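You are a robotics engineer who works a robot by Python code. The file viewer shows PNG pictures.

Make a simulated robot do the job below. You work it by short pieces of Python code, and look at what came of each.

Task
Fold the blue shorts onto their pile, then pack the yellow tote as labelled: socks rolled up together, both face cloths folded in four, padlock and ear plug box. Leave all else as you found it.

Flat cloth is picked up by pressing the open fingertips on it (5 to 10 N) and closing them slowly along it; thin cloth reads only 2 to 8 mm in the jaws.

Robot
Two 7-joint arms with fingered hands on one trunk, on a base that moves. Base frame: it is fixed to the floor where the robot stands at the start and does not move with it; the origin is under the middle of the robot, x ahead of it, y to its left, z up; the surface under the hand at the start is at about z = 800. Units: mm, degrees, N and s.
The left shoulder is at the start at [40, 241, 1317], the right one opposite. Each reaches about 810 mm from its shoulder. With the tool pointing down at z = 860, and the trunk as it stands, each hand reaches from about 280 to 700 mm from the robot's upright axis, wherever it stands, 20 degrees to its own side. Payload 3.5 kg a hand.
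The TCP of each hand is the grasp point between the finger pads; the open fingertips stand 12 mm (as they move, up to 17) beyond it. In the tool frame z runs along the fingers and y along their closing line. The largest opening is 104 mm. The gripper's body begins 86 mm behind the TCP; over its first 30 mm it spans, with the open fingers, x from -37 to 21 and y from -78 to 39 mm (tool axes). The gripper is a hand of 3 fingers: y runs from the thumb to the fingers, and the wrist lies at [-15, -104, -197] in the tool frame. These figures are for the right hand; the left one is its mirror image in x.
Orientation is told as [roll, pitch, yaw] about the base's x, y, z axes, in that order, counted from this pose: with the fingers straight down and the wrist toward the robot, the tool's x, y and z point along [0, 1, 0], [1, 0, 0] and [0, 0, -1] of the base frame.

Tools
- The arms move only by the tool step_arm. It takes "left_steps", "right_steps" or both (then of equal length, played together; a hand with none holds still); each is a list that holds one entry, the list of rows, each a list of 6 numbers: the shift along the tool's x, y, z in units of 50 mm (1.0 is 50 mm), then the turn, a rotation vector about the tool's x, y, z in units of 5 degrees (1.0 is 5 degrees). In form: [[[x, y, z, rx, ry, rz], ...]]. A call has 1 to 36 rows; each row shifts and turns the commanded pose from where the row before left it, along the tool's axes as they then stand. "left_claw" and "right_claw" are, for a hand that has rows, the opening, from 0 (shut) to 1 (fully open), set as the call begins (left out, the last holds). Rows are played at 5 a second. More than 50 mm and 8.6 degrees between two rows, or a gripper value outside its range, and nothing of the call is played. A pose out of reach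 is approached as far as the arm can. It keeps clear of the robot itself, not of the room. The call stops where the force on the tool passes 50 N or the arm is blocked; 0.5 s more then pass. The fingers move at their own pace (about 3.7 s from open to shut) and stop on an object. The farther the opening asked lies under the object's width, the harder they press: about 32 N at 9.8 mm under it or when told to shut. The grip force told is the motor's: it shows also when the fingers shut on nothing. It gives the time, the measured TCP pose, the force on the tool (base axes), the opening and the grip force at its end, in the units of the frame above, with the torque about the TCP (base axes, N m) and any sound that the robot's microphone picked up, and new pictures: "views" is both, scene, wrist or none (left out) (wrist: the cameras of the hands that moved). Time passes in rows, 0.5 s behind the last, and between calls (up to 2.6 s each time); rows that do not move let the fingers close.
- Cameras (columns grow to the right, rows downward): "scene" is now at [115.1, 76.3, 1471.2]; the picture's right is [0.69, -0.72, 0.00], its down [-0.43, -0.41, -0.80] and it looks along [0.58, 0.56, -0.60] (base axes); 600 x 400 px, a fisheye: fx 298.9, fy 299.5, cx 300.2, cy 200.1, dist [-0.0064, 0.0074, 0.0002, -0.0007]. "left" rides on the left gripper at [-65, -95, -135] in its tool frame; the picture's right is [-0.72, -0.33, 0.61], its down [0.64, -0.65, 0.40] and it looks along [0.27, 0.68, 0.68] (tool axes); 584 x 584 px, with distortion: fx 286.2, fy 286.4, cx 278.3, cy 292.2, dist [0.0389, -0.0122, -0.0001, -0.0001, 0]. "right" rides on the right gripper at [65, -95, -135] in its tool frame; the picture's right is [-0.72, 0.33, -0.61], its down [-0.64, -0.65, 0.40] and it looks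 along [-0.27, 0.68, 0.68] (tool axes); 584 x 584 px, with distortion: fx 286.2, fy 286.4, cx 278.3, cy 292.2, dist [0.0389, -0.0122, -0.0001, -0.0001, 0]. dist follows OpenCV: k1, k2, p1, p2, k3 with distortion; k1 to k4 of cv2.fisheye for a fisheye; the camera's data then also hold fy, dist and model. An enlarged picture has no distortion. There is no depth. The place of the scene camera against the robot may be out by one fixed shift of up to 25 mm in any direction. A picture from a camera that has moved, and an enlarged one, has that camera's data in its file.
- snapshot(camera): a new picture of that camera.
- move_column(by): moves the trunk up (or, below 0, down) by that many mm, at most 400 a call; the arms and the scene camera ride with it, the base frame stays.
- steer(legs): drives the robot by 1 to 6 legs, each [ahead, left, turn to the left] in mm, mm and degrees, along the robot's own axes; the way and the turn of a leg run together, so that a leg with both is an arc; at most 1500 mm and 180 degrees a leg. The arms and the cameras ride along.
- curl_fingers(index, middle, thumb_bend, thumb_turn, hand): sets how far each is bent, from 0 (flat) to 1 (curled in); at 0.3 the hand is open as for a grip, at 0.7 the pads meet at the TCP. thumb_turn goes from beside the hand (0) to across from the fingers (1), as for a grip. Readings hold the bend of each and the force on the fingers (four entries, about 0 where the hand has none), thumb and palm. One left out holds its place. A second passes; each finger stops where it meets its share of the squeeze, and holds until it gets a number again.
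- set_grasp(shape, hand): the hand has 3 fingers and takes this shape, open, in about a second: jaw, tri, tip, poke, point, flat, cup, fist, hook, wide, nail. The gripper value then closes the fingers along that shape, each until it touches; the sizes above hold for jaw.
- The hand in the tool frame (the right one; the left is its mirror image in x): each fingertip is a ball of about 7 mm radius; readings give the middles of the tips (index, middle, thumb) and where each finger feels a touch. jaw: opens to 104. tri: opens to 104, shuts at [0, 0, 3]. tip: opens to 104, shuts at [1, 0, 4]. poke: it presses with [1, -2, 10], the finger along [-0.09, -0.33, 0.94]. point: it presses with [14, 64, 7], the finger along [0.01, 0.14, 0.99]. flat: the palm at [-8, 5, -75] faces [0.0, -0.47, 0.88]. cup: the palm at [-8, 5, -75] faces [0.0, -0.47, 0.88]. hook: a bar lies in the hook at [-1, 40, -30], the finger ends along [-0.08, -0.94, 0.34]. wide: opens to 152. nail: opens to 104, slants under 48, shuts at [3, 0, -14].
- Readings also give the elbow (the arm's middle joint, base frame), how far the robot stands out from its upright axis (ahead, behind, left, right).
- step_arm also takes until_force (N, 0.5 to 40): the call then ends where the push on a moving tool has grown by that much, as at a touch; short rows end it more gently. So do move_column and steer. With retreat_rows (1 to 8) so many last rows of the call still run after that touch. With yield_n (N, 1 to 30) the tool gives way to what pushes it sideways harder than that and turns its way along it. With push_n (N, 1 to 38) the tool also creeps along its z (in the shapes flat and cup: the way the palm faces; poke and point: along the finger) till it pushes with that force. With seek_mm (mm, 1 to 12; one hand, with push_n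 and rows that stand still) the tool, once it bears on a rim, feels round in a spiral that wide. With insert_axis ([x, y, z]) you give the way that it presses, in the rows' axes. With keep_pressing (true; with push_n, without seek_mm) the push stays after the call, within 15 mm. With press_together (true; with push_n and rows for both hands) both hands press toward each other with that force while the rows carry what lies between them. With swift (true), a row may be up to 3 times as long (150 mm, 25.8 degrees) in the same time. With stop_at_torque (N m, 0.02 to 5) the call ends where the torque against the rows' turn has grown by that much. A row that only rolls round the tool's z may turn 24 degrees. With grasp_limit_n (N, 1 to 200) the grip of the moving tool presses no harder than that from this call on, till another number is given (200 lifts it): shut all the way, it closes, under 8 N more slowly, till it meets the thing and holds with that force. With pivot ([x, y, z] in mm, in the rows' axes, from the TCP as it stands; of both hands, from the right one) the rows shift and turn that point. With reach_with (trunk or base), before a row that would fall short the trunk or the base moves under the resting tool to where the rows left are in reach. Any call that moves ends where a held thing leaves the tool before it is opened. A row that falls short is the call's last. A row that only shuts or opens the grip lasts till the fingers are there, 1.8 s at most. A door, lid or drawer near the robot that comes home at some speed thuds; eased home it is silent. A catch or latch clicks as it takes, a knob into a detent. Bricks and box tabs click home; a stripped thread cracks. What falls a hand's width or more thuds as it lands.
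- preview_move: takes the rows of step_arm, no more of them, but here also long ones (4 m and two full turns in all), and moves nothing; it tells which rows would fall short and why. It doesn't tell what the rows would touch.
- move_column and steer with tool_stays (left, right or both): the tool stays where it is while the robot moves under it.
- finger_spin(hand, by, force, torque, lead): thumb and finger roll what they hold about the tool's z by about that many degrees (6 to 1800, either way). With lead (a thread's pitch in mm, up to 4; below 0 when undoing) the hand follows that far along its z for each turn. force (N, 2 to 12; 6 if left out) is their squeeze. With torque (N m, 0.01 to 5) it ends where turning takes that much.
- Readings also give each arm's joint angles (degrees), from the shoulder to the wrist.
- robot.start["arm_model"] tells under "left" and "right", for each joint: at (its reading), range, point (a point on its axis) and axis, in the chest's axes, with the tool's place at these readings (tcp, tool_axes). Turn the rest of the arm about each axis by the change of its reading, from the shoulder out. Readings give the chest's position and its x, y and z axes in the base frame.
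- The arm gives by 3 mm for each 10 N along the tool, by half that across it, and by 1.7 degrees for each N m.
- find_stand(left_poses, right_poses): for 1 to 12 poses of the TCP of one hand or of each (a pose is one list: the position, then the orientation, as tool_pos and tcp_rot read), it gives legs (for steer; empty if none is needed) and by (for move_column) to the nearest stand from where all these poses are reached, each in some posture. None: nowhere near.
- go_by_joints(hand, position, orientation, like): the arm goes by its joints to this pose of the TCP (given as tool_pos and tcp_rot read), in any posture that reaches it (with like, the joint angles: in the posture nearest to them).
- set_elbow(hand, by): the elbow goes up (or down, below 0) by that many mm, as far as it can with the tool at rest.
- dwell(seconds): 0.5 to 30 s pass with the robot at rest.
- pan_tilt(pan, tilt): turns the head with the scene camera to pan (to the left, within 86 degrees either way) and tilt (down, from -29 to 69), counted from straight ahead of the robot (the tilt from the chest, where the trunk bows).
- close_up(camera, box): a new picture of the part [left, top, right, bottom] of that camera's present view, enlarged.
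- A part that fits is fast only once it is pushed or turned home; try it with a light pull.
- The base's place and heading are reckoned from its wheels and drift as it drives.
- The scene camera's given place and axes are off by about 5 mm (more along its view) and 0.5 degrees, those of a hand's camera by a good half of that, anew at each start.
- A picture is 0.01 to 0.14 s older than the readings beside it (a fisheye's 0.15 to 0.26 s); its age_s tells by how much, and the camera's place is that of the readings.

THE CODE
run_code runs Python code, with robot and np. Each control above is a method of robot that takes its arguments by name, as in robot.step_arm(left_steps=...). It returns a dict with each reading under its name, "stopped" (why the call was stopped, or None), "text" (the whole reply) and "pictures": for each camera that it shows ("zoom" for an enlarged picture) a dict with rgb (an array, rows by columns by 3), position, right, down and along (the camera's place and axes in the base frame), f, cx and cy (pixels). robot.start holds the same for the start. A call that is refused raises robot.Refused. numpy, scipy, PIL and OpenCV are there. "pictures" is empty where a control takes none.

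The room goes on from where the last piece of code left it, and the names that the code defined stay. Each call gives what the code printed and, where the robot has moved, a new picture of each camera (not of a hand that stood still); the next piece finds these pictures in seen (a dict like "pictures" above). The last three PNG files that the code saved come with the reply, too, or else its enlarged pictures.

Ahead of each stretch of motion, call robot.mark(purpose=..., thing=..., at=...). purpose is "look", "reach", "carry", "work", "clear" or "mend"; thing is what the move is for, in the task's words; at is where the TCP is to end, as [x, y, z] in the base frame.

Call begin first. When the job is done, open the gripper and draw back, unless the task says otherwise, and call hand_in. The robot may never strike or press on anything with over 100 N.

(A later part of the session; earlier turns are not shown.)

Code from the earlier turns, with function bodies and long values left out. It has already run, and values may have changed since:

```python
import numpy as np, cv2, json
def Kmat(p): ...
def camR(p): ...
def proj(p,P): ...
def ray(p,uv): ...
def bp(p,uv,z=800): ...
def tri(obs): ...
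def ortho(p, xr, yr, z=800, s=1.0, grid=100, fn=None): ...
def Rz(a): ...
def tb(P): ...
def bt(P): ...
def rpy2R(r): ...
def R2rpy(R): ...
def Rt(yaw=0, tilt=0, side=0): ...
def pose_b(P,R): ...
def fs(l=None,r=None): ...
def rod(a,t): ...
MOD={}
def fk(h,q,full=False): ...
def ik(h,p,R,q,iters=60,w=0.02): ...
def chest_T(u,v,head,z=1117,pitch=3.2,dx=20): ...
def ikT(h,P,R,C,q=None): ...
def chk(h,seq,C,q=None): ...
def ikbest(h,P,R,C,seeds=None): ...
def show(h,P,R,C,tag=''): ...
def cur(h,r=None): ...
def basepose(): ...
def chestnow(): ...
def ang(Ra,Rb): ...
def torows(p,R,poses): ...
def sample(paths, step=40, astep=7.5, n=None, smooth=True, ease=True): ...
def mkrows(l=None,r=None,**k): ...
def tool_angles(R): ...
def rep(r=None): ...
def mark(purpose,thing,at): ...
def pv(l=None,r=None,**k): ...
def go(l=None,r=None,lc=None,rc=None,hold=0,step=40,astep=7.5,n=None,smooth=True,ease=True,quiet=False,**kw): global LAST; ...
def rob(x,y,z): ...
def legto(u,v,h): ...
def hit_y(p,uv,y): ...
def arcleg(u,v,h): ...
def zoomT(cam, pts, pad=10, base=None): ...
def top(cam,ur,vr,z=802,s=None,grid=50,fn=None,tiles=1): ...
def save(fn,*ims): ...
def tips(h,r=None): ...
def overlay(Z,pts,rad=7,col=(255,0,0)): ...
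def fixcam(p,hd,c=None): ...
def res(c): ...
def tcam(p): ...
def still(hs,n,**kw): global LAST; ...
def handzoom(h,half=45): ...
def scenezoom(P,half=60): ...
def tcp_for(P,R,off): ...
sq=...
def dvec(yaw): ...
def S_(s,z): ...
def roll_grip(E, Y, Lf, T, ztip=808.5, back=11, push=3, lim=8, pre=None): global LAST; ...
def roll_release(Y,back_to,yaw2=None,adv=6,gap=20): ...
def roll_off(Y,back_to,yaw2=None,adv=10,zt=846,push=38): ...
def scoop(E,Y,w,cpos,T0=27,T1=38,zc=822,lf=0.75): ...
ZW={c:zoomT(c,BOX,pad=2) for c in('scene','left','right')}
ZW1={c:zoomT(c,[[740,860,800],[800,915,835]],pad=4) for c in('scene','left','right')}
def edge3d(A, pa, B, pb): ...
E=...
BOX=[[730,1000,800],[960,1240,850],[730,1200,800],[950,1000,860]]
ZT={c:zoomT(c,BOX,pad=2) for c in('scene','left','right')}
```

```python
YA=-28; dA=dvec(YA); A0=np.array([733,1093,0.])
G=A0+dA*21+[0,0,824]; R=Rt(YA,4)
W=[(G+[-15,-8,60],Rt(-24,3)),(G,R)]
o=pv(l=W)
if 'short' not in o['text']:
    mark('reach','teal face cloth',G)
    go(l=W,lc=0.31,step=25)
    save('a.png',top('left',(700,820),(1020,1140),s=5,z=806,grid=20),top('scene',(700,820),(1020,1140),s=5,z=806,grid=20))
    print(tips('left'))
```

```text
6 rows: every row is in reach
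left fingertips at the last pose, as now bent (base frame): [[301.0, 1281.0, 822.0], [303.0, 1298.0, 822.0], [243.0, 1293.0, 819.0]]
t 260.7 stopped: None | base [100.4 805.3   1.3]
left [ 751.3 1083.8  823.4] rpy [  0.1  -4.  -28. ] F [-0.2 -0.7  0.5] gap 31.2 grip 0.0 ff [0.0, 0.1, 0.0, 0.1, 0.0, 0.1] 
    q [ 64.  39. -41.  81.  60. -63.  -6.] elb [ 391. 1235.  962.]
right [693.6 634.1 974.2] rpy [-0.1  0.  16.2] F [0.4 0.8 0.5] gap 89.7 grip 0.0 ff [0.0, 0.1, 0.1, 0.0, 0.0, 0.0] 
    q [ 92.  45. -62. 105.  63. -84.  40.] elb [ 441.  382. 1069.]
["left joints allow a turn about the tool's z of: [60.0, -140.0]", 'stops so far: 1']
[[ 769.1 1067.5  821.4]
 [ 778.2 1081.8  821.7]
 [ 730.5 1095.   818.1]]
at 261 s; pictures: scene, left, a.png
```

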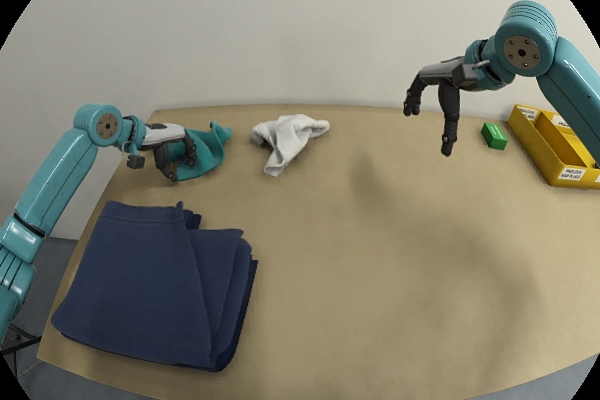

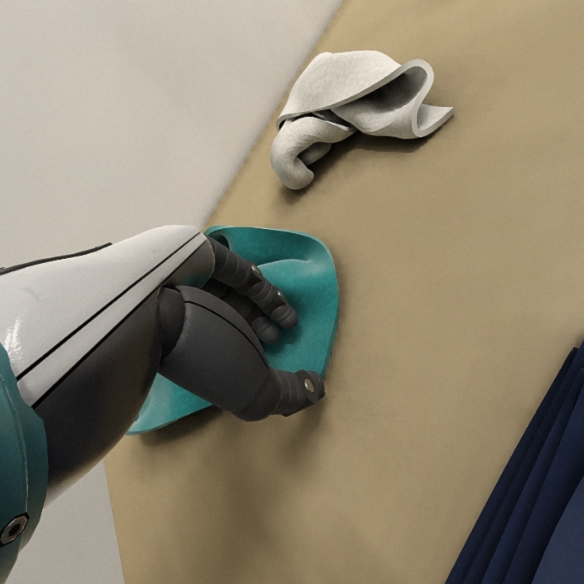

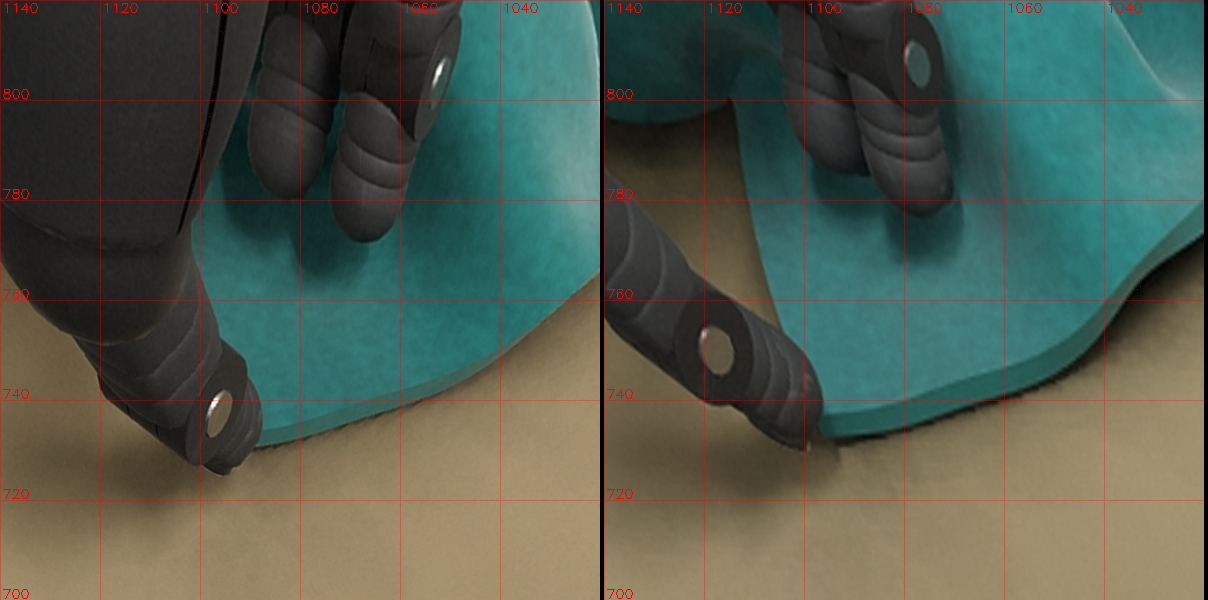

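```python
mark('work','teal face cloth',G-[0,0,10])
still(['left'],7,push_n=6)
still(['left'],7,push_n=6,left_claw=0,grasp_limit_n=15); rep()
a=handzoom('left',55)
p,_=cur('left')
mark('carry','teal face cloth',[640,950,1250])
go(l=[(p+[-3,-2,70],R)],step=18)
save('a.png',a,handzoom('left',55),scenezoom(p+[0,0,40],60))
```

```text
t 265.8 stopped: None | base [100.4 805.3   1.3]
left [ 752.7 1083.3  814.5] rpy [  0.   -4.1 -28. ] F [ 0.3 -0.3  5.6] gap 0.0 grip 14.5 ff [0.0, 0.1, 0.0, 0.0, 0.0, 0.1] 
    q [ 63.  39. -41.  80.  60. -62.  -7.] elb [ 391. 1232.  958.]
right [693.3 634.  974.4] rpy [-0.1  0.  16.2] F [0.6 0.7 0.6] gap 89.7 grip 0.0 ff [0.0, 0.1, 0.0, 0.0, 0.0, 0.0] 
    q [ 92.  45. -62. 105.  63. -84.  40.] elb [ 441.  382. 1069.]
['left_mean force: [0.49, -0.35, 5.87]', 'right_mean force: [0.23, 0.86, 0.43]', "left joints allow a turn about the tool's z of: [50.0, -130.0]", 'stops so far: 1']
t 267.3 stopped: None | base [100.4 805.3   1.3]
left [ 749.3 1081.1  880.9] rpy [  0.   -3.9 -28. ] F [-0.5 -0.6 -0.6] gap 0.0 grip 14.7 ff [0.0, 0.0, 0.0, 0.1, 0.0, 0.2] 
    q [ 69.  40. -39.  84.  62. -71.  -3.] elb [ 402. 1238.  983.]
right [693.6 634.1 974.2] rpy [-0.1  0.  16.2] F [0.6 0.8 0.4] gap 89.7 grip 0.0 ff [0.1, 0.0, 0.1, 0.0, 0.0, 0.1] 
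    q [ 92.  45. -62. 105.  63. -84.  40.] elb [ 441.  382. 1069.]
["left joints allow a turn about the tool's z of: [60.0, -140.0]", 'stops so far: 1']
at 268 s; pictures: scene, left, a.png
```

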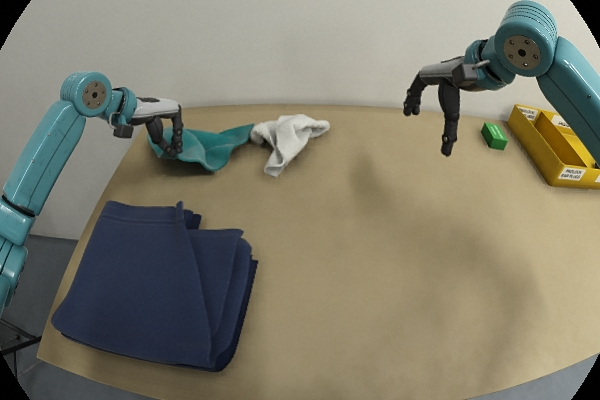

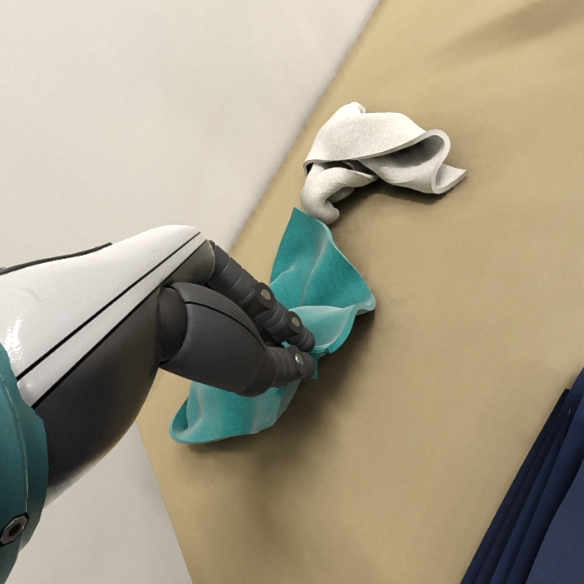

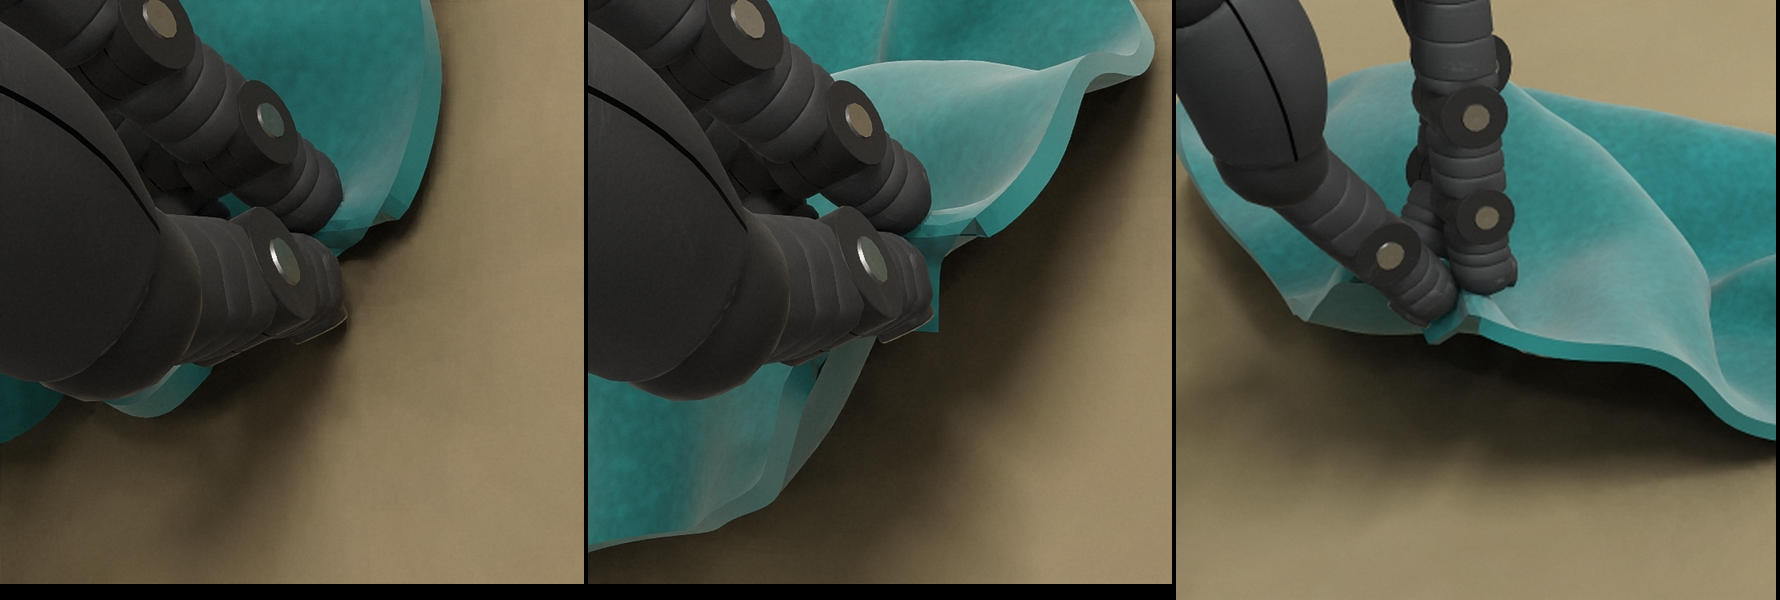

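```python
W=[([745,1085,1000],Rt(-22,3)),([720,1070,1150],Rt(-12,0)),([660,960,1245],Rt(-5,0))]
o=pv(l=W)
if 'short' not in o['text']:
    go(l=W,step=30)
    save('a.png',scenezoom([660,960,1000],150),zoomT('right',[[660,860,850],[660,1060,1200],[760,960,1000],[560,960,1000]])['rgb'],handzoom('left',70))
```

```text
13 rows: every row is in reach
left fingertips at the last pose, as now bent (base frame): [[240.0, 1133.0, 1241.0], [234.0, 1152.0, 1242.0], [227.0, 1137.0, 1241.0]]
t 271.8 stopped: None | base [100.4 805.3   1.3]
left [ 660.6  960.4 1244.6] rpy [ 0.   0.  -5.2] F [ 0.1 -0.3 -0.1] gap 0.0 grip 14.9 ff [0.0, 0.1, 0.0, 0.0, 0.0, 0.0] 
    q [ 133.   23.  -66.   72.   80. -105.   41.] elb [ 434. 1152. 1254.]
right [693.8 634.2 973.9] rpy [-0.1  0.  16.2] F [0.5 1.  0.1] gap 89.7 grip 0.1 ff [0.0, 0.0, 0.0, 0.1, 0.1, 0.0] 
    q [ 92.  45. -62. 105.  63. -84.  40.] elb [ 441.  382. 1069.]
["left joints allow a turn about the tool's z of: [70.0, -70.0]", 'stops so far: 1']
at 272 s; pictures: scene, left, a.png
```

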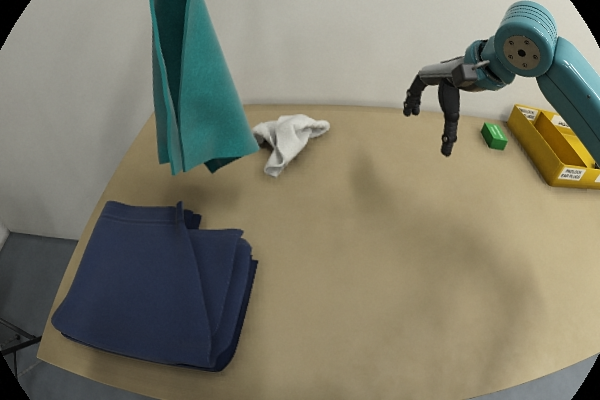

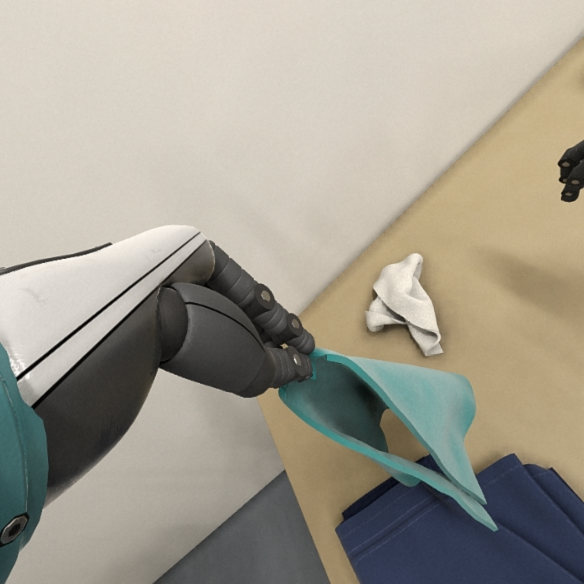

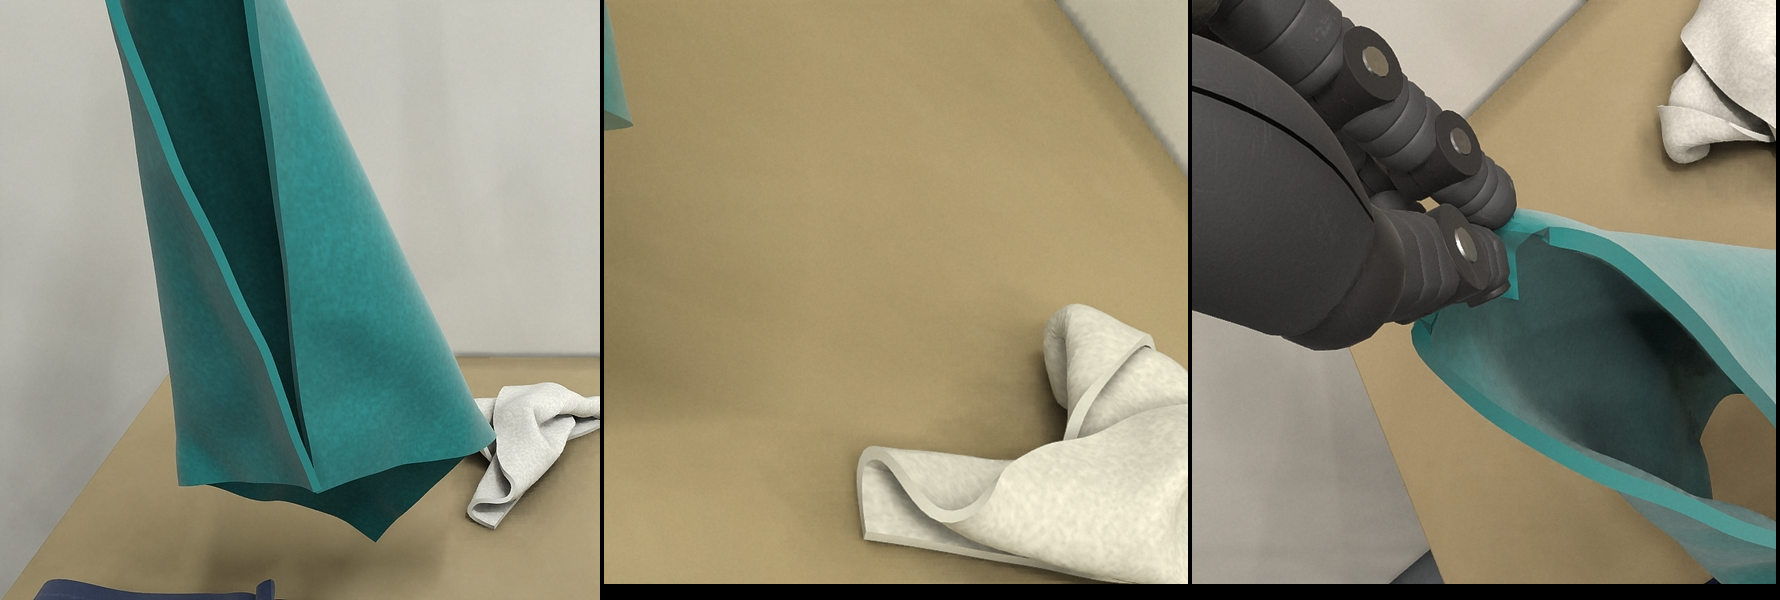

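```python
LAST=robot.steer(legs=[arcleg(20,470,0)]); rep()
robot.dwell(seconds=1.0)
p,_=cur('left')
BOX=[p+[-110,-60,-300],p+[-20,60,-200],p+[-110,60,-300],p+[-20,-60,-300]]
ZC={c:zoomT(c,BOX,pad=5) for c in('scene','left')}
save('a.png',*[ZC[c]['rgb'] for c in('scene','left')])
```

```text
t 277.6 stopped: None | base [ 23.1 472.9   0.5]
left [ 585.8  610.9 1245. ] rpy [ 0.   0.  -6.6] F [-0.  -0.3  0.3] gap 0.0 grip 15.5 ff [0.1, 0.0, 0.0, 0.0, 0.1, 0.0] 
    q [ 133.   23.  -66.   71.   80. -105.   41.] elb [ 364.  807. 1254.]
right [611.6 284.2 974.2] rpy [-0.1  0.  14.9] F [0.4 0.7 0.2] gap 89.7 grip 0.0 ff [0.1, 0.1, 0.0, 0.0, 0.0, 0.0] 
    q [ 92.  45. -62. 105.  63. -84.  40.] elb [ 353.   38. 1069.]
['stops so far: 1']
at 279 s; pictures: scene, right, left, a.png
```

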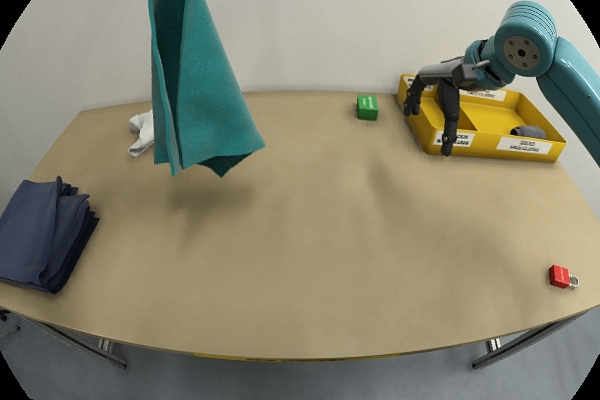

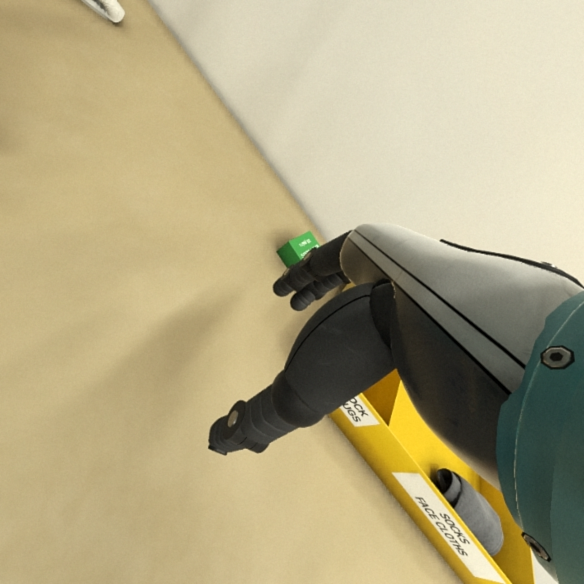

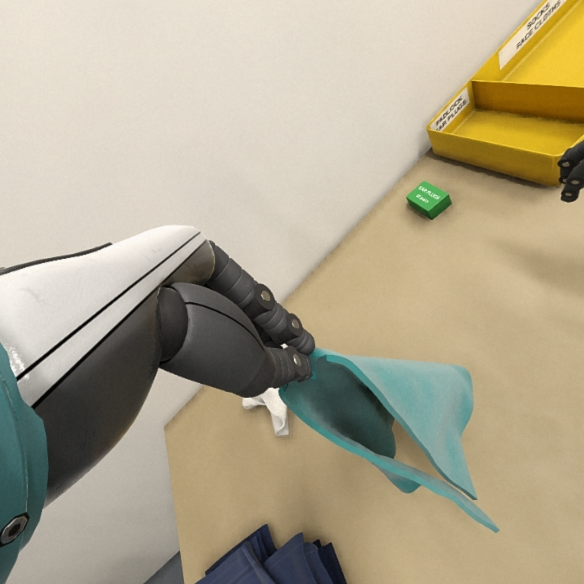

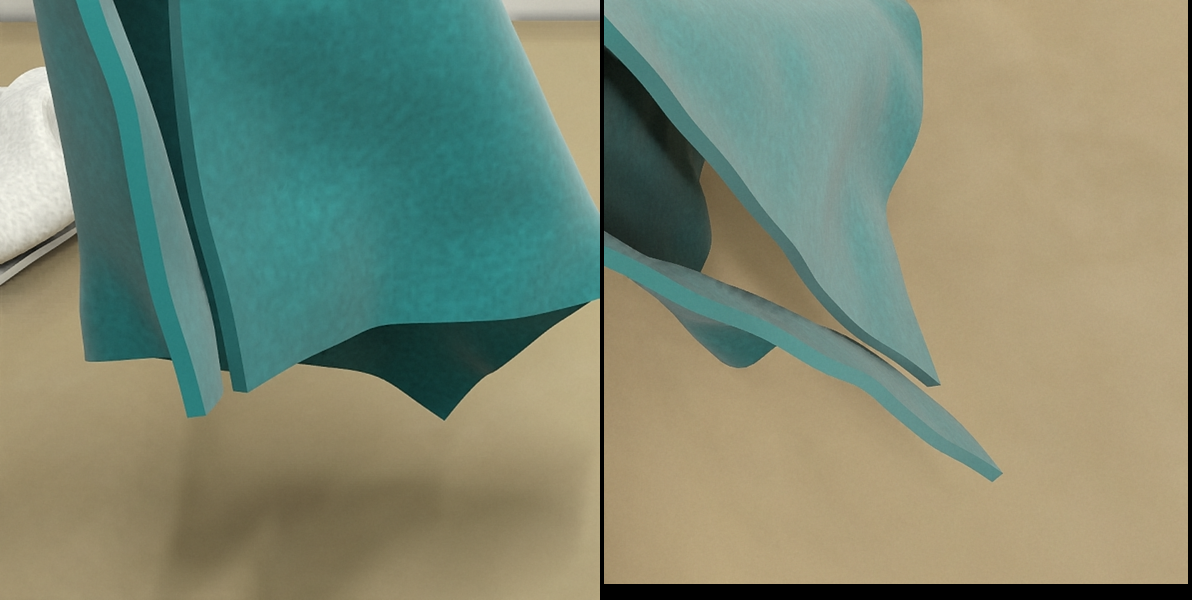

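```python
S=ZC['scene'];Lz=ZC['left']
print('B',tri([(S,[240,391]),(Lz,[934-604,385])]))
print('D',tri([(S,[197,416]),(Lz,[997-604,477])]))
print('edge B');print(edge3d(S,[[240,391],[228,335],[212,265],[193,170],[180,70]],Lz,[[330,385],[290,360],[250,330],[215,290],[190,250],[140,195],[100,140],[50,80],[0,25]]))
print('edge D');print(edge3d(S,[[197,416],[178,345],[155,270],[138,180],[122,90]],Lz,[[393,477],[340,437],[265,382],[200,352],[130,313],[50,270],[0,243]]))
print('lower edge B');print(edge3d(S,[[247,391],[310,358],[380,326],[480,322],[560,307]],Lz,[[336,384],[312,310],[290,240],[283,200],[300,165],[318,125],[318,50],[305,5]]))
print(cur('left')[0])
```

```text
B (array([493. , 621.1, 990.6]), [2.1, 2.1])
D (array([ 469.1,  621.1, 1004.4]), [2.7, 2.7])
edge B
[[ 531.5  640.3  955.9    0. ]
 [ 528.9  635.7  979.5    0. ]
 [ 524.7  630.2 1006.8    0. ]
 [ 522.4  624.3 1037.1    0. ]
 [ 523.7  619.1 1062.9    0. ]]
edge D
[[ 496.4  637.4  978.5    4.4]
 [ 499.4  635.  1000.7    3. ]
 [ 496.8  630.  1026.2    1.2]
 [ 495.4  624.3 1052.1    1.4]
 [ 493.7  618.9 1075.1    1.8]]
lower edge B
[[496.7 619.  987.7   0.2]
 [516.6 609.1 981.7   0.2]
 [539.  596.2 974.4   0. ]
 [551.8 570.8 965.5   0. ]
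 [570.  550.2 956.6   0. ]]
[ 585.8  610.9 1245. ]
at 279 s; pictures: none, as the robot has not moved
```

```python
RLp=Rt(70); Ap=np.array([565,600,1228.])
RB=Rt(-25,0,80); 
th=np.radians(70+6.6); Bp=Ap+Rz(th)@np.array([-93,10,-254.]); print(Bp)
PL=[(Ap,RLp)]; PR=[(Bp-RB[:,2]*95,RB)]
o=pv(l=PL,r=PR)
C=chestnow()
sq('left',PL,C); sq('right',PR+[(Bp+RB[:,2]*22,RB),([520,345,1120],Rt(0,0,40))],C)
```

```text
[533.7 511.8 974. ]
14 rows: right hand would fall short: row 12, 13, 14 (row 12: joint 4 at its end (1 is at the shoulder); short by 7.0 mm and 3.0 degrees; the last pose is in reach with the trunk moved by 50.0 mm; with reach_with the robot looks for a place from which the rows are in reach)
left fingertips at the last pose, as now bent (base frame): [[296.0, 771.0, 1225.0], [276.0, 772.0, 1225.0], [288.0, 762.0, 1224.0]]
right fingertips at the last pose, as now bent (base frame): [[343.0, 588.0, 996.0], [343.0, 585.0, 978.0], [237.0, 590.0, 990.0]]
left [ 565.  600. 1228.] err 0 0 [ 157.   -3. -125.   49.  115. -114.   99.] elb [ 310.  674. 1334.] wr [ 515.  507. 1425.]
right [494. 427. 990.] err 22 3 [ 20.  22. -29. 144.   3. -60. 105.] elb [185. 131. 822.] wr [ 326.  294. 1001.]
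right [543. 531. 970.] err 0 0 [ 28.   4. -40. 126. -11. -57. 104.] elb [222. 232. 814.] wr [365. 397. 990.]
right [ 520  345 1120] err 0 0 [ 96.  54. -46. 121.  83. -78.  80.] elb [ 320.    2. 1096.] wr [ 416.  207. 1261.]
at 282 s; pictures: scene
```

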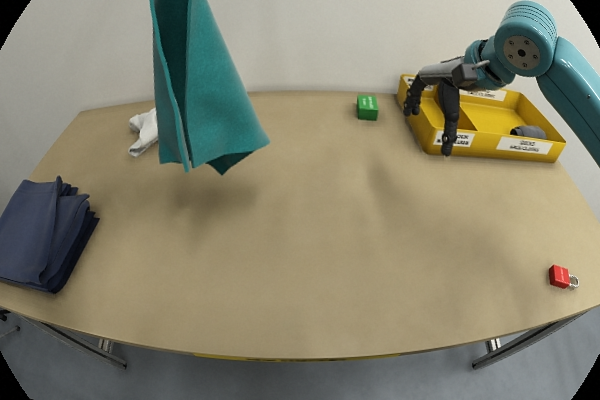

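```python
import inspect
rep()
s=robot.snapshot(camera='scene'); r=robot.snapshot(camera='right'); l=robot.snapshot(camera='left')
save('a.png',s['pictures']['scene']['rgb'])
save('b.png',r['pictures']['right']['rgb'],l['pictures']['left']['rgb'])
```

```text
t 277.6 stopped: None | base [ 23.1 472.9   0.5]
left [ 585.8  610.9 1245. ] rpy [ 0.   0.  -6.6] F [-0.  -0.3  0.3] gap 0.0 grip 15.5 ff [0.1, 0.0, 0.0, 0.0, 0.1, 0.0] 
    q [ 133.   23.  -66.   71.   80. -105.   41.] elb [ 364.  807. 1254.]
right [611.6 284.2 974.2] rpy [-0.1  0.  14.9] F [0.4 0.7 0.2] gap 89.7 grip 0.0 ff [0.1, 0.1, 0.0, 0.0, 0.0, 0.0] 
    q [ 92.  45. -62. 105.  63. -84.  40.] elb [ 353.   38. 1069.]
['stops so far: 1']
at 284 s; pictures: a.png, b.png
```

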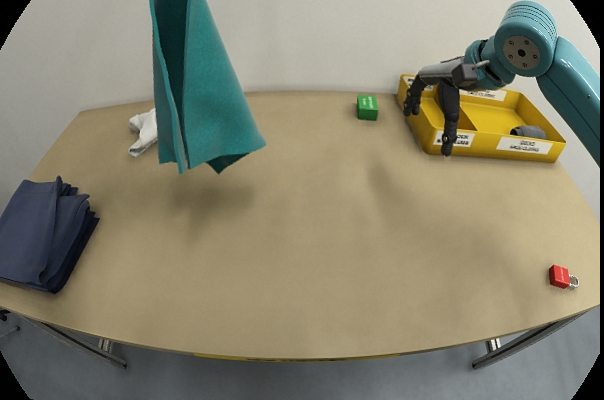

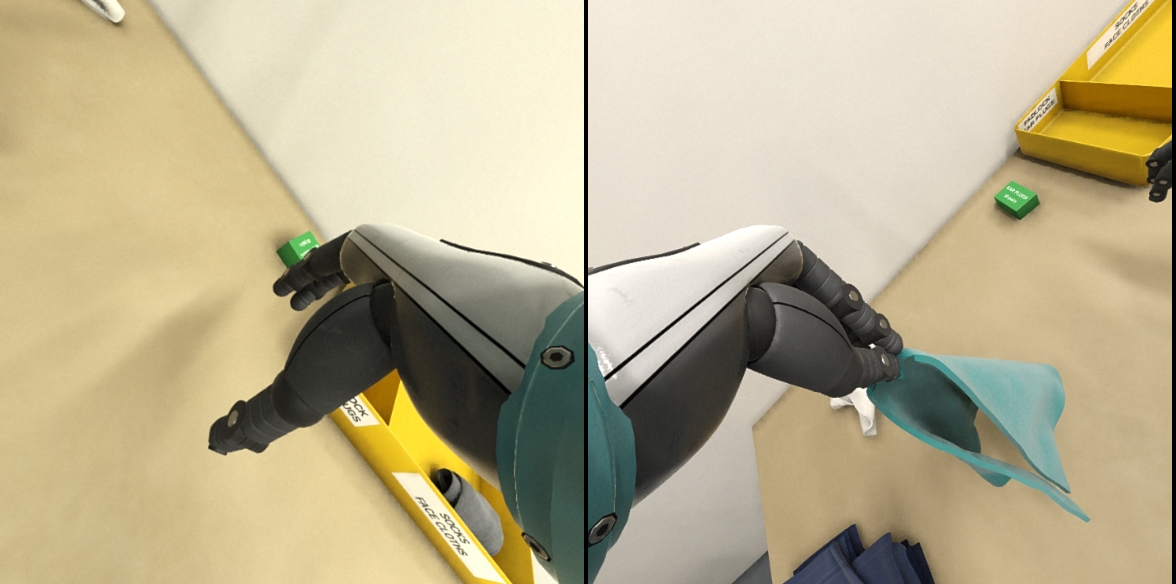

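```python
am=robot.start['arm_model']
def jl(h):
    m=am[h]; js=m['joints'] if 'joints' in m else m
    return js
print(type(am['left']), am['left'].keys() if isinstance(am['left'],dict) else len(am['left']))
print({k:(v if k=='range' else '..') for k,v in am['left'].items()} if isinstance(am['left'],dict) else '')
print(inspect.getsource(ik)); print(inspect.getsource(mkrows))
print(chestnow())
Z=zoomT('scene',[[470,621,1004],[600,500,900],[586,680,1100],[600,600,860]],pad=10)
Zl=zoomT('left',[[470,621,1004],[600,500,900],[586,611,1245],[600,600,860]],pad=20)
save('a.png',Z['rgb'],Zl['rgb'])
```

```text
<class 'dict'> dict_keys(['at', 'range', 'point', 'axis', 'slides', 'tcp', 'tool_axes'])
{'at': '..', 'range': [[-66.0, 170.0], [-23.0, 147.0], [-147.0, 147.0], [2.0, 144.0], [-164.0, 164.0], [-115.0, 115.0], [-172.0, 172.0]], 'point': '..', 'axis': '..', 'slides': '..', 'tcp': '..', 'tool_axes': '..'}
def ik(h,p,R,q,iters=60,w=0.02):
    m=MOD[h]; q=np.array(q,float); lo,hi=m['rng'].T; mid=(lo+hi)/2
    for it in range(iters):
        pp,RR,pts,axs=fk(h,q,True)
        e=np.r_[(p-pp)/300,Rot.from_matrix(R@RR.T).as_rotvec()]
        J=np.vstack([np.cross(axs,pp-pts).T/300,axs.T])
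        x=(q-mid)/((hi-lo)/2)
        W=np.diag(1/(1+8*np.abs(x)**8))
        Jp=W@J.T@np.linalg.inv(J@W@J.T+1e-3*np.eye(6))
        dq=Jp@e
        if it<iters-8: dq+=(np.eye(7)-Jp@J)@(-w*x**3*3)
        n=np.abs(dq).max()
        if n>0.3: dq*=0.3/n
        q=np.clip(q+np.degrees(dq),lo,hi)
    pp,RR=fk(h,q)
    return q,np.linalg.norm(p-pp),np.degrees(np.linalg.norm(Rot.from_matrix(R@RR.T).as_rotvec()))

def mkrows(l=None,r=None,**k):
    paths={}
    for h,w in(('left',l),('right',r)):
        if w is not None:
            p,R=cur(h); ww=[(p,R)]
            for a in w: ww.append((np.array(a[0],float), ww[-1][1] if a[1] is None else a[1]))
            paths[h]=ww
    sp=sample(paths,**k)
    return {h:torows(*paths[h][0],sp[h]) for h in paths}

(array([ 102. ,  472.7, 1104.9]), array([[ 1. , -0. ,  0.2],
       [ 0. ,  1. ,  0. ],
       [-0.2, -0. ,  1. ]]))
at 284 s; pictures: a.png
```

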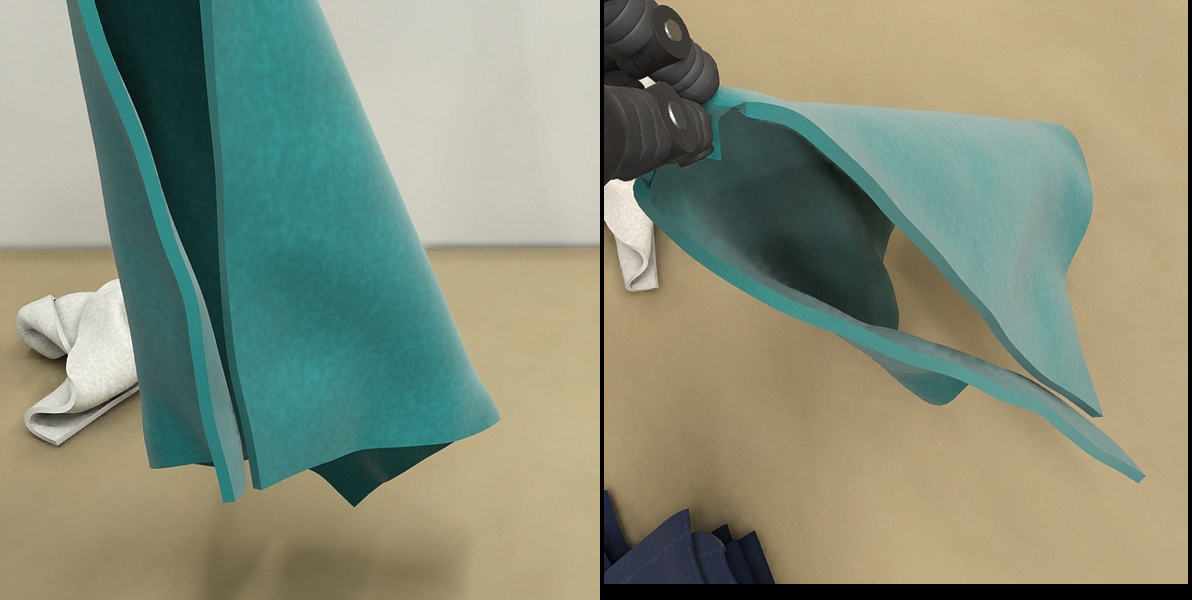

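```python
C=chestnow()
lo,hi=MOD['left']['rng'].T
def marg(q): return np.minimum(q-lo,hi-q)
res=[]
qL0=np.array(LAST['left_joint angles']); qR0=np.array(LAST['right_joint angles'])
for Au in (580,630,680):
  for Av in (480,540,600):
    for psi in (30,45,60):
      for lt in (0,15):
        A=np.array([Au,Av,1228.])
        ql,ep,er,pl=ikT('left',A,Rt(psi,lt),C,qL0)
        if ep>2 or er>1: continue
        D=psi+6.6
        B=A+Rz(np.radians(D))@np.array([-93,10,-254.])
        az=D-12
        for side in (55,75):
            R=Rt(az-90,0,side)
            ok=True; ms=[]; q=qR0
            for P in (B+[0,0,110]-R[:,2]*30,B+[0,0,15]+R[:,2]*15):
                q,ep,er,pr=ikT('right',P,R,C,q)
                if ep>2 or er>1: ok=False
                ms.append(marg(q).min())
            if ok: res.append((min(min(ms),marg(ql).min()),Au,Av,psi,lt,side,np.round(ql),np.round(q),np.round(pr[3])))
res.sort(key=lambda x:-x[0])
for r in res[:25]: print(r)
```

```text
(np.float64(13.222868530267716), 680, 600, 45, 15, 75, array([ 140.,   -5., -102.,   37.,   71., -102.,   72.]), array([ 47.,  -7., -50., 105., -36., -79., 126.]), array([303., 293., 865.]))
(np.float64(8.626960747299355), 630, 600, 45, 0, 75, array([ 147.,    0., -109.,   41.,   95., -105.,   74.]), array([ 40.,  -8., -54., 114., -42., -83., 123.]), array([273., 299., 846.]))
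(np.float64(8.626960747299355), 630, 600, 45, 15, 75, array([ 150.,    3., -110.,   60.,   85., -103.,   86.]), array([ 40.,  -8., -54., 114., -42., -83., 123.]), array([273., 299., 846.]))
(np.float64(8.18086366547206), 630, 540, 45, 15, 75, array([ 148.,   -9., -109.,   45.,   85., -105.,   83.]), array([ 34.,  -4., -45., 124., -38., -79., 115.]), array([247., 271., 827.]))
(np.float64(7.426242838703544), 680, 600, 45, 15, 55, array([ 140.,   -5., -102.,   37.,   71., -102.,   72.]), array([  63.,   -7.,  -54.,  101.,  -16., -101.,  119.]), array([360., 292., 922.]))
(np.float64(5.926617024930529), 680, 540, 30, 15, 75, array([139.,  -5., -93.,  41.,  67., -97.,  67.]), array([ 44., -11., -51., 106., -51., -89., 128.]), array([287., 311., 858.]))
(np.float64(5.7890526417903345), 630, 480, 30, 15, 75, array([ 145.,  -11.,  -98.,   46.,   78., -100.,   76.]), array([ 30.,  -7., -47., 125., -55., -87., 117.]), array([228., 292., 823.]))
(np.float64(5.4511832702960135), 630, 600, 60, 15, 55, array([ 148.,   -8., -119.,   41.,   90., -110.,   87.]), array([ 64.,   7., -56., 115.,   1., -95., 118.]), array([369., 221., 925.]))
(np.float64(5.4511832702960135), 630, 600, 60, 15, 75, array([ 148.,   -8., -119.,   41.,   90., -110.,   87.]), array([ 40.,   0., -44., 118., -20., -70., 112.]), array([278., 252., 841.]))
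(np.float64(5.195529490705127), 580, 600, 60, 15, 55, array([ 158.,   -2., -121.,   62.,  100., -110.,   98.]), array([  63.,    7.,  -61.,  125.,   -2., -104.,  121.]), array([365., 222., 920.]))
(np.float64(5.053508007532059), 580, 600, 60, 15, 75, array([ 158.,   -2., -121.,   62.,  100., -110.,   98.]), array([ 34.,  -1., -47., 127., -25., -74., 110.]), array([247., 258., 825.]))
(np.float64(4.667754384659688), 630, 540, 45, 15, 55, array([ 148.,   -9., -109.,   45.,   85., -105.,   83.]), array([  58.,    3.,  -54.,  121.,  -15., -110.,  117.]), array([350., 241., 901.]))
(np.float64(4.5653948977088135), 580, 600, 60, 0, 55, array([ 155.,    0., -120.,   52.,  108., -110.,   92.]), array([  63.,    7.,  -61.,  125.,   -2., -104.,  121.]), array([365., 222., 920.]))
(np.float64(4.5653948977088135), 580, 600, 60, 0, 75, array([ 155.,    0., -120.,   52.,  108., -110.,   92.]), array([ 34.,  -1., -47., 127., -25., -74., 110.]), array([247., 258., 825.]))
(np.float64(4.3364010891299), 630, 540, 45, 0, 55, array([ 141.,  -19.,  -99.,   11.,   81., -109.,   63.]), array([  58.,    3.,  -54.,  121.,  -15., -110.,  117.]), array([350., 241., 901.]))
(np.float64(4.3364010891299), 630, 540, 45, 0, 75, array([ 141.,  -19.,  -99.,   11.,   81., -109.,   63.]), array([ 34.,  -4., -45., 124., -38., -79., 115.]), array([247., 271., 827.]))
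(np.float64(3.868957588885106), 580, 600, 45, 0, 75, array([ 154.,    8., -110.,   62.,  101., -106.,   86.]), array([ 33., -10., -58., 121., -49., -86., 119.]), array([237., 308., 830.]))
(np.float64(3.868957588885106), 580, 600, 45, 15, 75, array([ 156.,    8., -110.,   75.,   91., -105.,   94.]), array([ 33., -10., -58., 121., -49., -86., 119.]), array([237., 308., 830.]))
(np.float64(3.295808239961488), 630, 600, 45, 0, 55, array([ 147.,    0., -109.,   41.,   95., -105.,   74.]), array([  55.,  -10.,  -54.,  110.,  -25., -107.,  113.]), array([332., 309., 895.]))
(np.float64(3.295808239961488), 630, 600, 45, 15, 55, array([ 150.,    3., -110.,   60.,   85., -103.,   86.]), array([  55.,  -10.,  -54.,  110.,  -25., -107.,  113.]), array([332., 309., 895.]))
(np.float64(2.3166305700429035), 580, 540, 60, 15, 55, array([ 154.,  -14., -121.,   46.,  101., -113.,   94.]), array([  65.,   20.,  -59.,  133.,    6., -102.,  124.]), array([362., 153., 932.]))
(np.float64(2.1967427473844516), 630, 540, 30, 0, 75, array([ 145.,   -4., -100.,   39.,   90., -102.,   65.]), array([ 36., -12., -54., 114., -58., -92., 124.]), array([252., 319., 841.]))
(np.float64(2.1967427473844516), 630, 540, 30, 15, 75, array([ 147.,    2., -100.,   62.,   80.,  -99.,   79.]), array([ 36., -12., -54., 114., -58., -92., 124.]), array([252., 319., 841.]))
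(np.float64(2.052207878056045), 680, 600, 30, 0, 75, array([137., -10., -81.,  11.,  65., -99.,  44.]), array([ 52., -16., -58.,  93., -49., -94., 138.]), array([311., 340., 889.]))
(np.float64(2.052207878056045), 680, 600, 30, 15, 75, array([140.,   7., -95.,  55.,  70., -96.,  69.]), array([ 52., -16., -58.,  93., -49., -94., 138.]), array([311., 340., 889.]))
at 284 s; pictures: none, as the robot has not moved
```

```python
A=np.array([670,610,1228.]); RL=Rt(47,12)
RRg=Rt(-48,0,70)
B=A+Rz(np.radians(53.6))@np.array([-93,10,-254.])
pre=B+[15,15,90]-RRg[:,2]*95
print(B,pre)
o=pv(l=[(A,RL)],r=[(pre,RRg)],step=25,astep=5.5)
sq('right',[(pre,RRg),(B+[15,15,90]+RRg[:,2]*15,RRg),(B+[0,0,15]+RRg[:,2]*15,RRg)],C)
```

```text
[606.8 541.1 974. ] [ 555.4  496.3 1096.5]
20 rows: every row is in reach
left fingertips at the last pose, as now bent (base frame): [[388.0, 818.0, 1225.0], [370.0, 827.0, 1225.0], [377.0, 814.0, 1222.0]]
right fingertips at the last pose, as now bent (base frame): [[370.0, 655.0, 1101.0], [367.0, 650.0, 1084.0], [273.0, 698.0, 1096.0]]
right [ 555.  496. 1096.] err 0 0 [  55.  -13.  -43.  127.  -29. -105.  102.] elb [331. 321. 900.] wr [ 344.  446. 1150.]
right [ 632.  566. 1059.] err 0 0 [ 66.  -9. -52. 102. -20. -92. 124.] elb [367. 304. 937.] wr [ 421.  516. 1112.]
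right [617. 551. 984.] err 0 0 [ 49.  -7. -51. 106. -31. -84. 122.] elb [314. 293. 873.] wr [ 406.  501. 1037.]
at 284 s; pictures: scene
```

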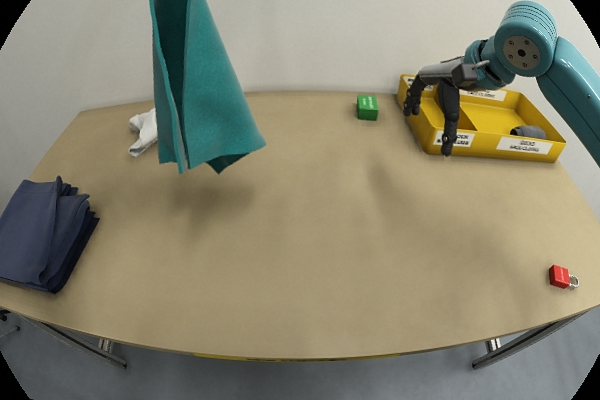

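```python
mark('reach','second corner of the teal face cloth',pre)
go(l=[(A,RL)],r=[(pre,RRg)],rc=0.35,step=25,astep=5.5,hold=2)
pts=[B+[-30,-30,-30],A+[0,0,-60],A+[90,-60,-350],A+[0,80,-300]]
Zs=zoomT('scene',pts,pad=10); Zl=zoomT('left',pts+[A],pad=20); Zr=zoomT('right',[B+[0,0,-30],B+[30,30,180],B+[60,60,0]],pad=40)
save('a.png',Zs['rgb'],Zl['rgb'],Zr['rgb'])
```

```text
t 288.9 stopped: None | base [ 22.9 472.6   0.5]
left [ 669.1  609.5 1227.9] rpy [  0.1 -11.8  46.9] F [-0.7 -0.3 -0.2] gap 0.0 grip 2.6 ff [0.0, 0.0, 0.1, 0.1, 0.0, 0.0] 
    q [ 138.   -3.  -92.   37.   63. -108.   72.] elb [ 368.  671. 1271.]
right [ 554.8  495.9 1097. ] rpy [ 70.2   0.1 -48. ] F [-0.4 -1.5  3.8] gap 36.9 grip 0.0 ff [0.0, 0.0, 0.1, 0.1, 0.1, 0.1] 
    q [  83.    9.  -63.  127.    2. -115.  142.] elb [ 411.  212. 1012.]
['left_mean force: [-0.21, -0.25, -0.21]', 'right_mean force: [0.17, -1.51, 3.85]', "left joints allow a turn about the tool's z of: [100.0, -10.0]", "right joints allow a turn about the tool's z of: [0.0, -360.0]", 'stops so far: 1']
at 289 s; pictures: scene, right, left, a.png
```

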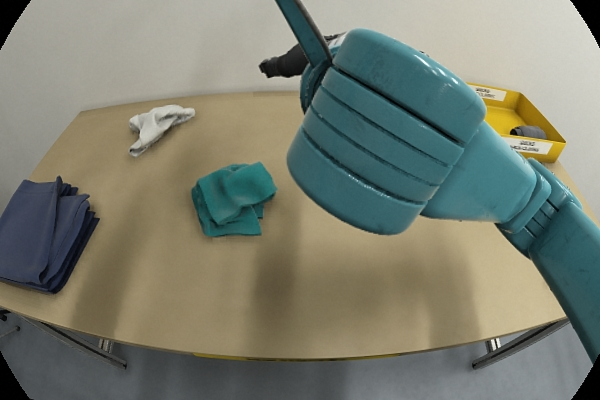

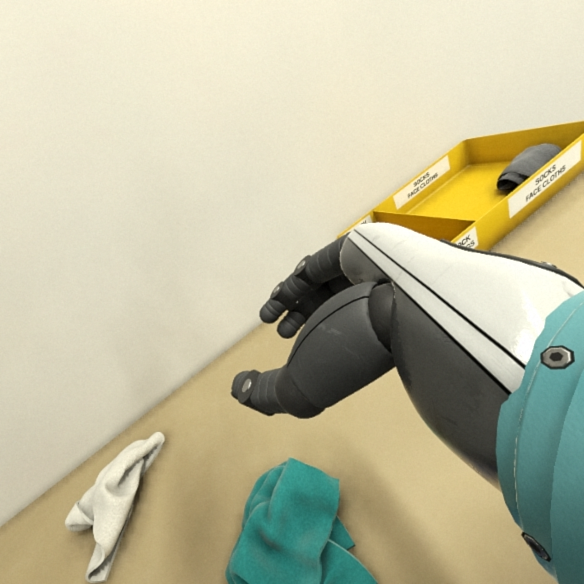

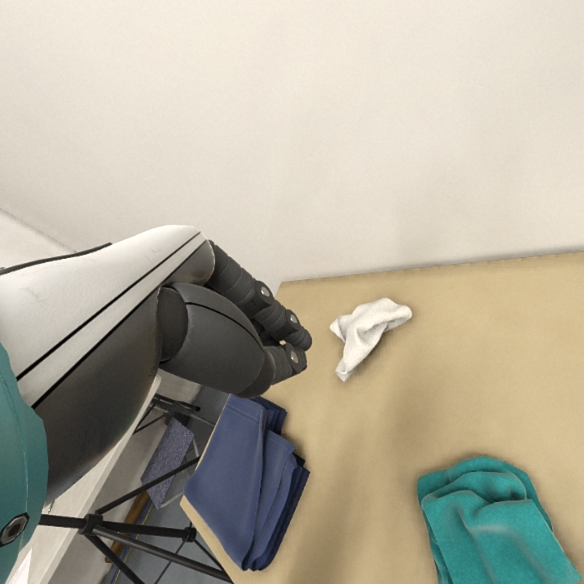

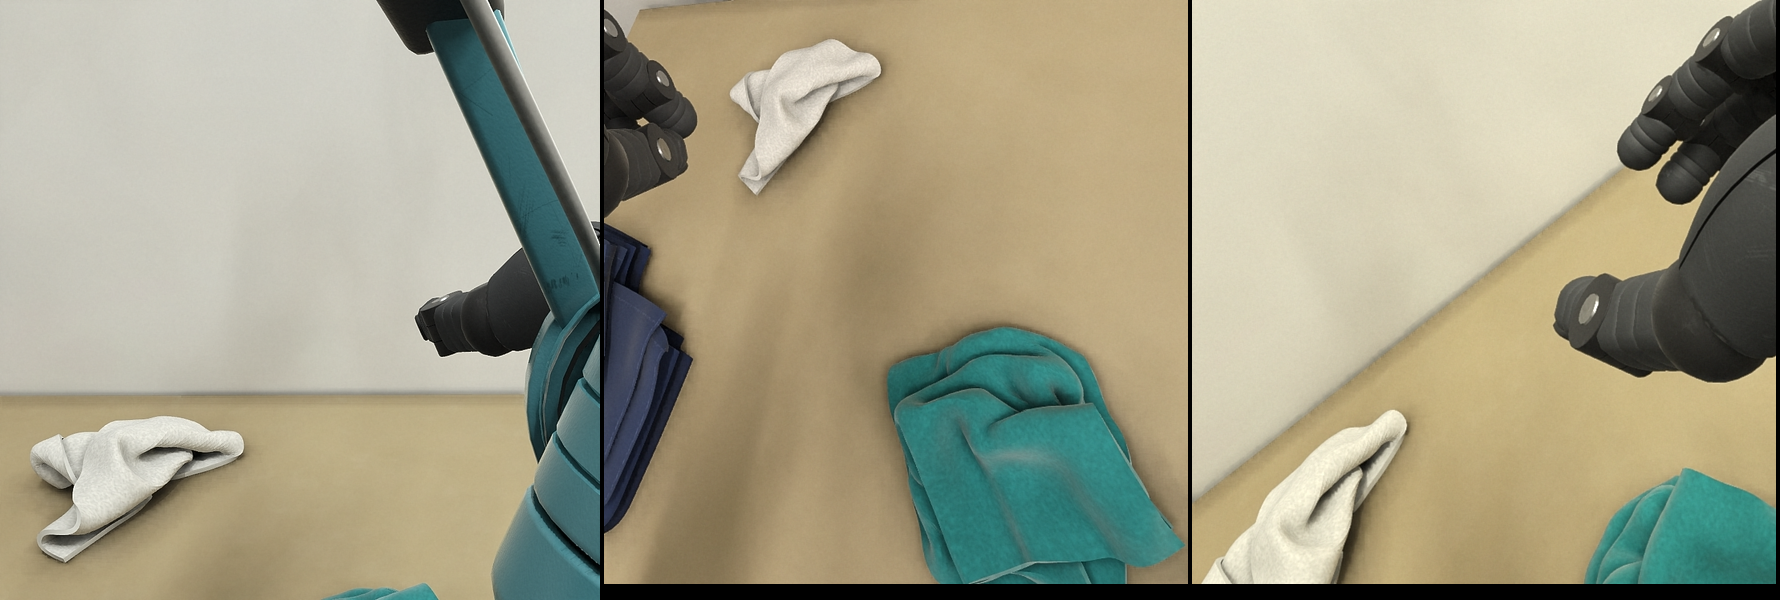

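```python
print(LAST['text'])
pts=[[500,480,800],[500,700,800],[760,480,800],[760,700,800]]
Zs=zoomT('scene',pts,pad=0); Zl=zoomT('left',pts,pad=0); Zr=zoomT('right',pts,pad=0)
save('a.png',Zs['rgb'],Zl['rgb'],Zr['rgb'])
t1=top('scene',(460,800),(440,760),z=815,s=2.2); t2=top('left',(460,800),(440,760),z=815,s=2.2)
save('b.png',t1,t2)
```

```text
clock: 288.9
left_tool_pos: [380.6, 821.2, 1227.9]
left_tcp_rot: [0.1, -11.8, 69.7]
left_contact_force: [-0.5, -0.5, -0.2]
left_mean force: [-0.21, -0.25, -0.21]
left_wrist_torque: [0.07, -0.06, -0.02]
left_finger_gap: 0.0
left_grip_force: 2.6
left_shape: jaw
left_bend: [0.7, 0.71, 0.72, 1.0]
left_finger forces: [0.0, 0.0, 0.1, 0.1, 0.0, 0.0]
left_fingertips: [[-7.1, 3.5, 3.7], [11.1, 3.1, 3.9], [1.1, -5.3, 2.1]]
left_joint angles: [137.5, -2.6, -91.5, 37.4, 62.9, -107.6, 71.6]
left_elbow: [79.0, 761.0, 1271.0]
right_tool_pos: [319.3, 672.1, 1097.0]
right_tcp_rot: [70.2, 0.1, -25.2]
right_contact_force: [0.2, -1.5, 3.8]
right_mean force: [0.17, -1.51, 3.85]
right_wrist_torque: [-0.3, 0.51, 0.14]
right_finger_gap: 36.9
right_grip_force: 0.0
right_shape: jaw
right_bend: [0.56, 0.56, 0.56, 1.0]
right_finger forces: [0.0, 0.0, 0.1, 0.1, 0.1, 0.1]
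right_fingertips: [[5.7, 24.9, 3.4], [-10.9, 25.1, 3.7], [0.2, -26.3, 2.9]]
right_joint angles: [83.4, 8.9, -63.4, 126.8, 2.2, -114.6, 141.7]
right_elbow: [297.0, 355.0, 1012.0]
left joints allow a turn about the tool's z of: [100.0, -10.0]
right joints allow a turn about the tool's z of: [0.0, -360.0]
trunk travel left (down, up): [-199.0, 555.0]
robot x, y, heading: [-162.0, 444.6, 23.3]
stands out: [680.0, 240.0, 300.0, 340.0]
chest position: [-89.1, 474.7, 1105.2]
chest axes: [[0.8972, 0.3818, -0.2222], [-0.3915, 0.9202, 0.0], [0.2045, 0.087, 0.975]]
head pan, tilt: [0.0, 48.1]
stops so far: 1
at 289 s; pictures: a.png, b.png
```

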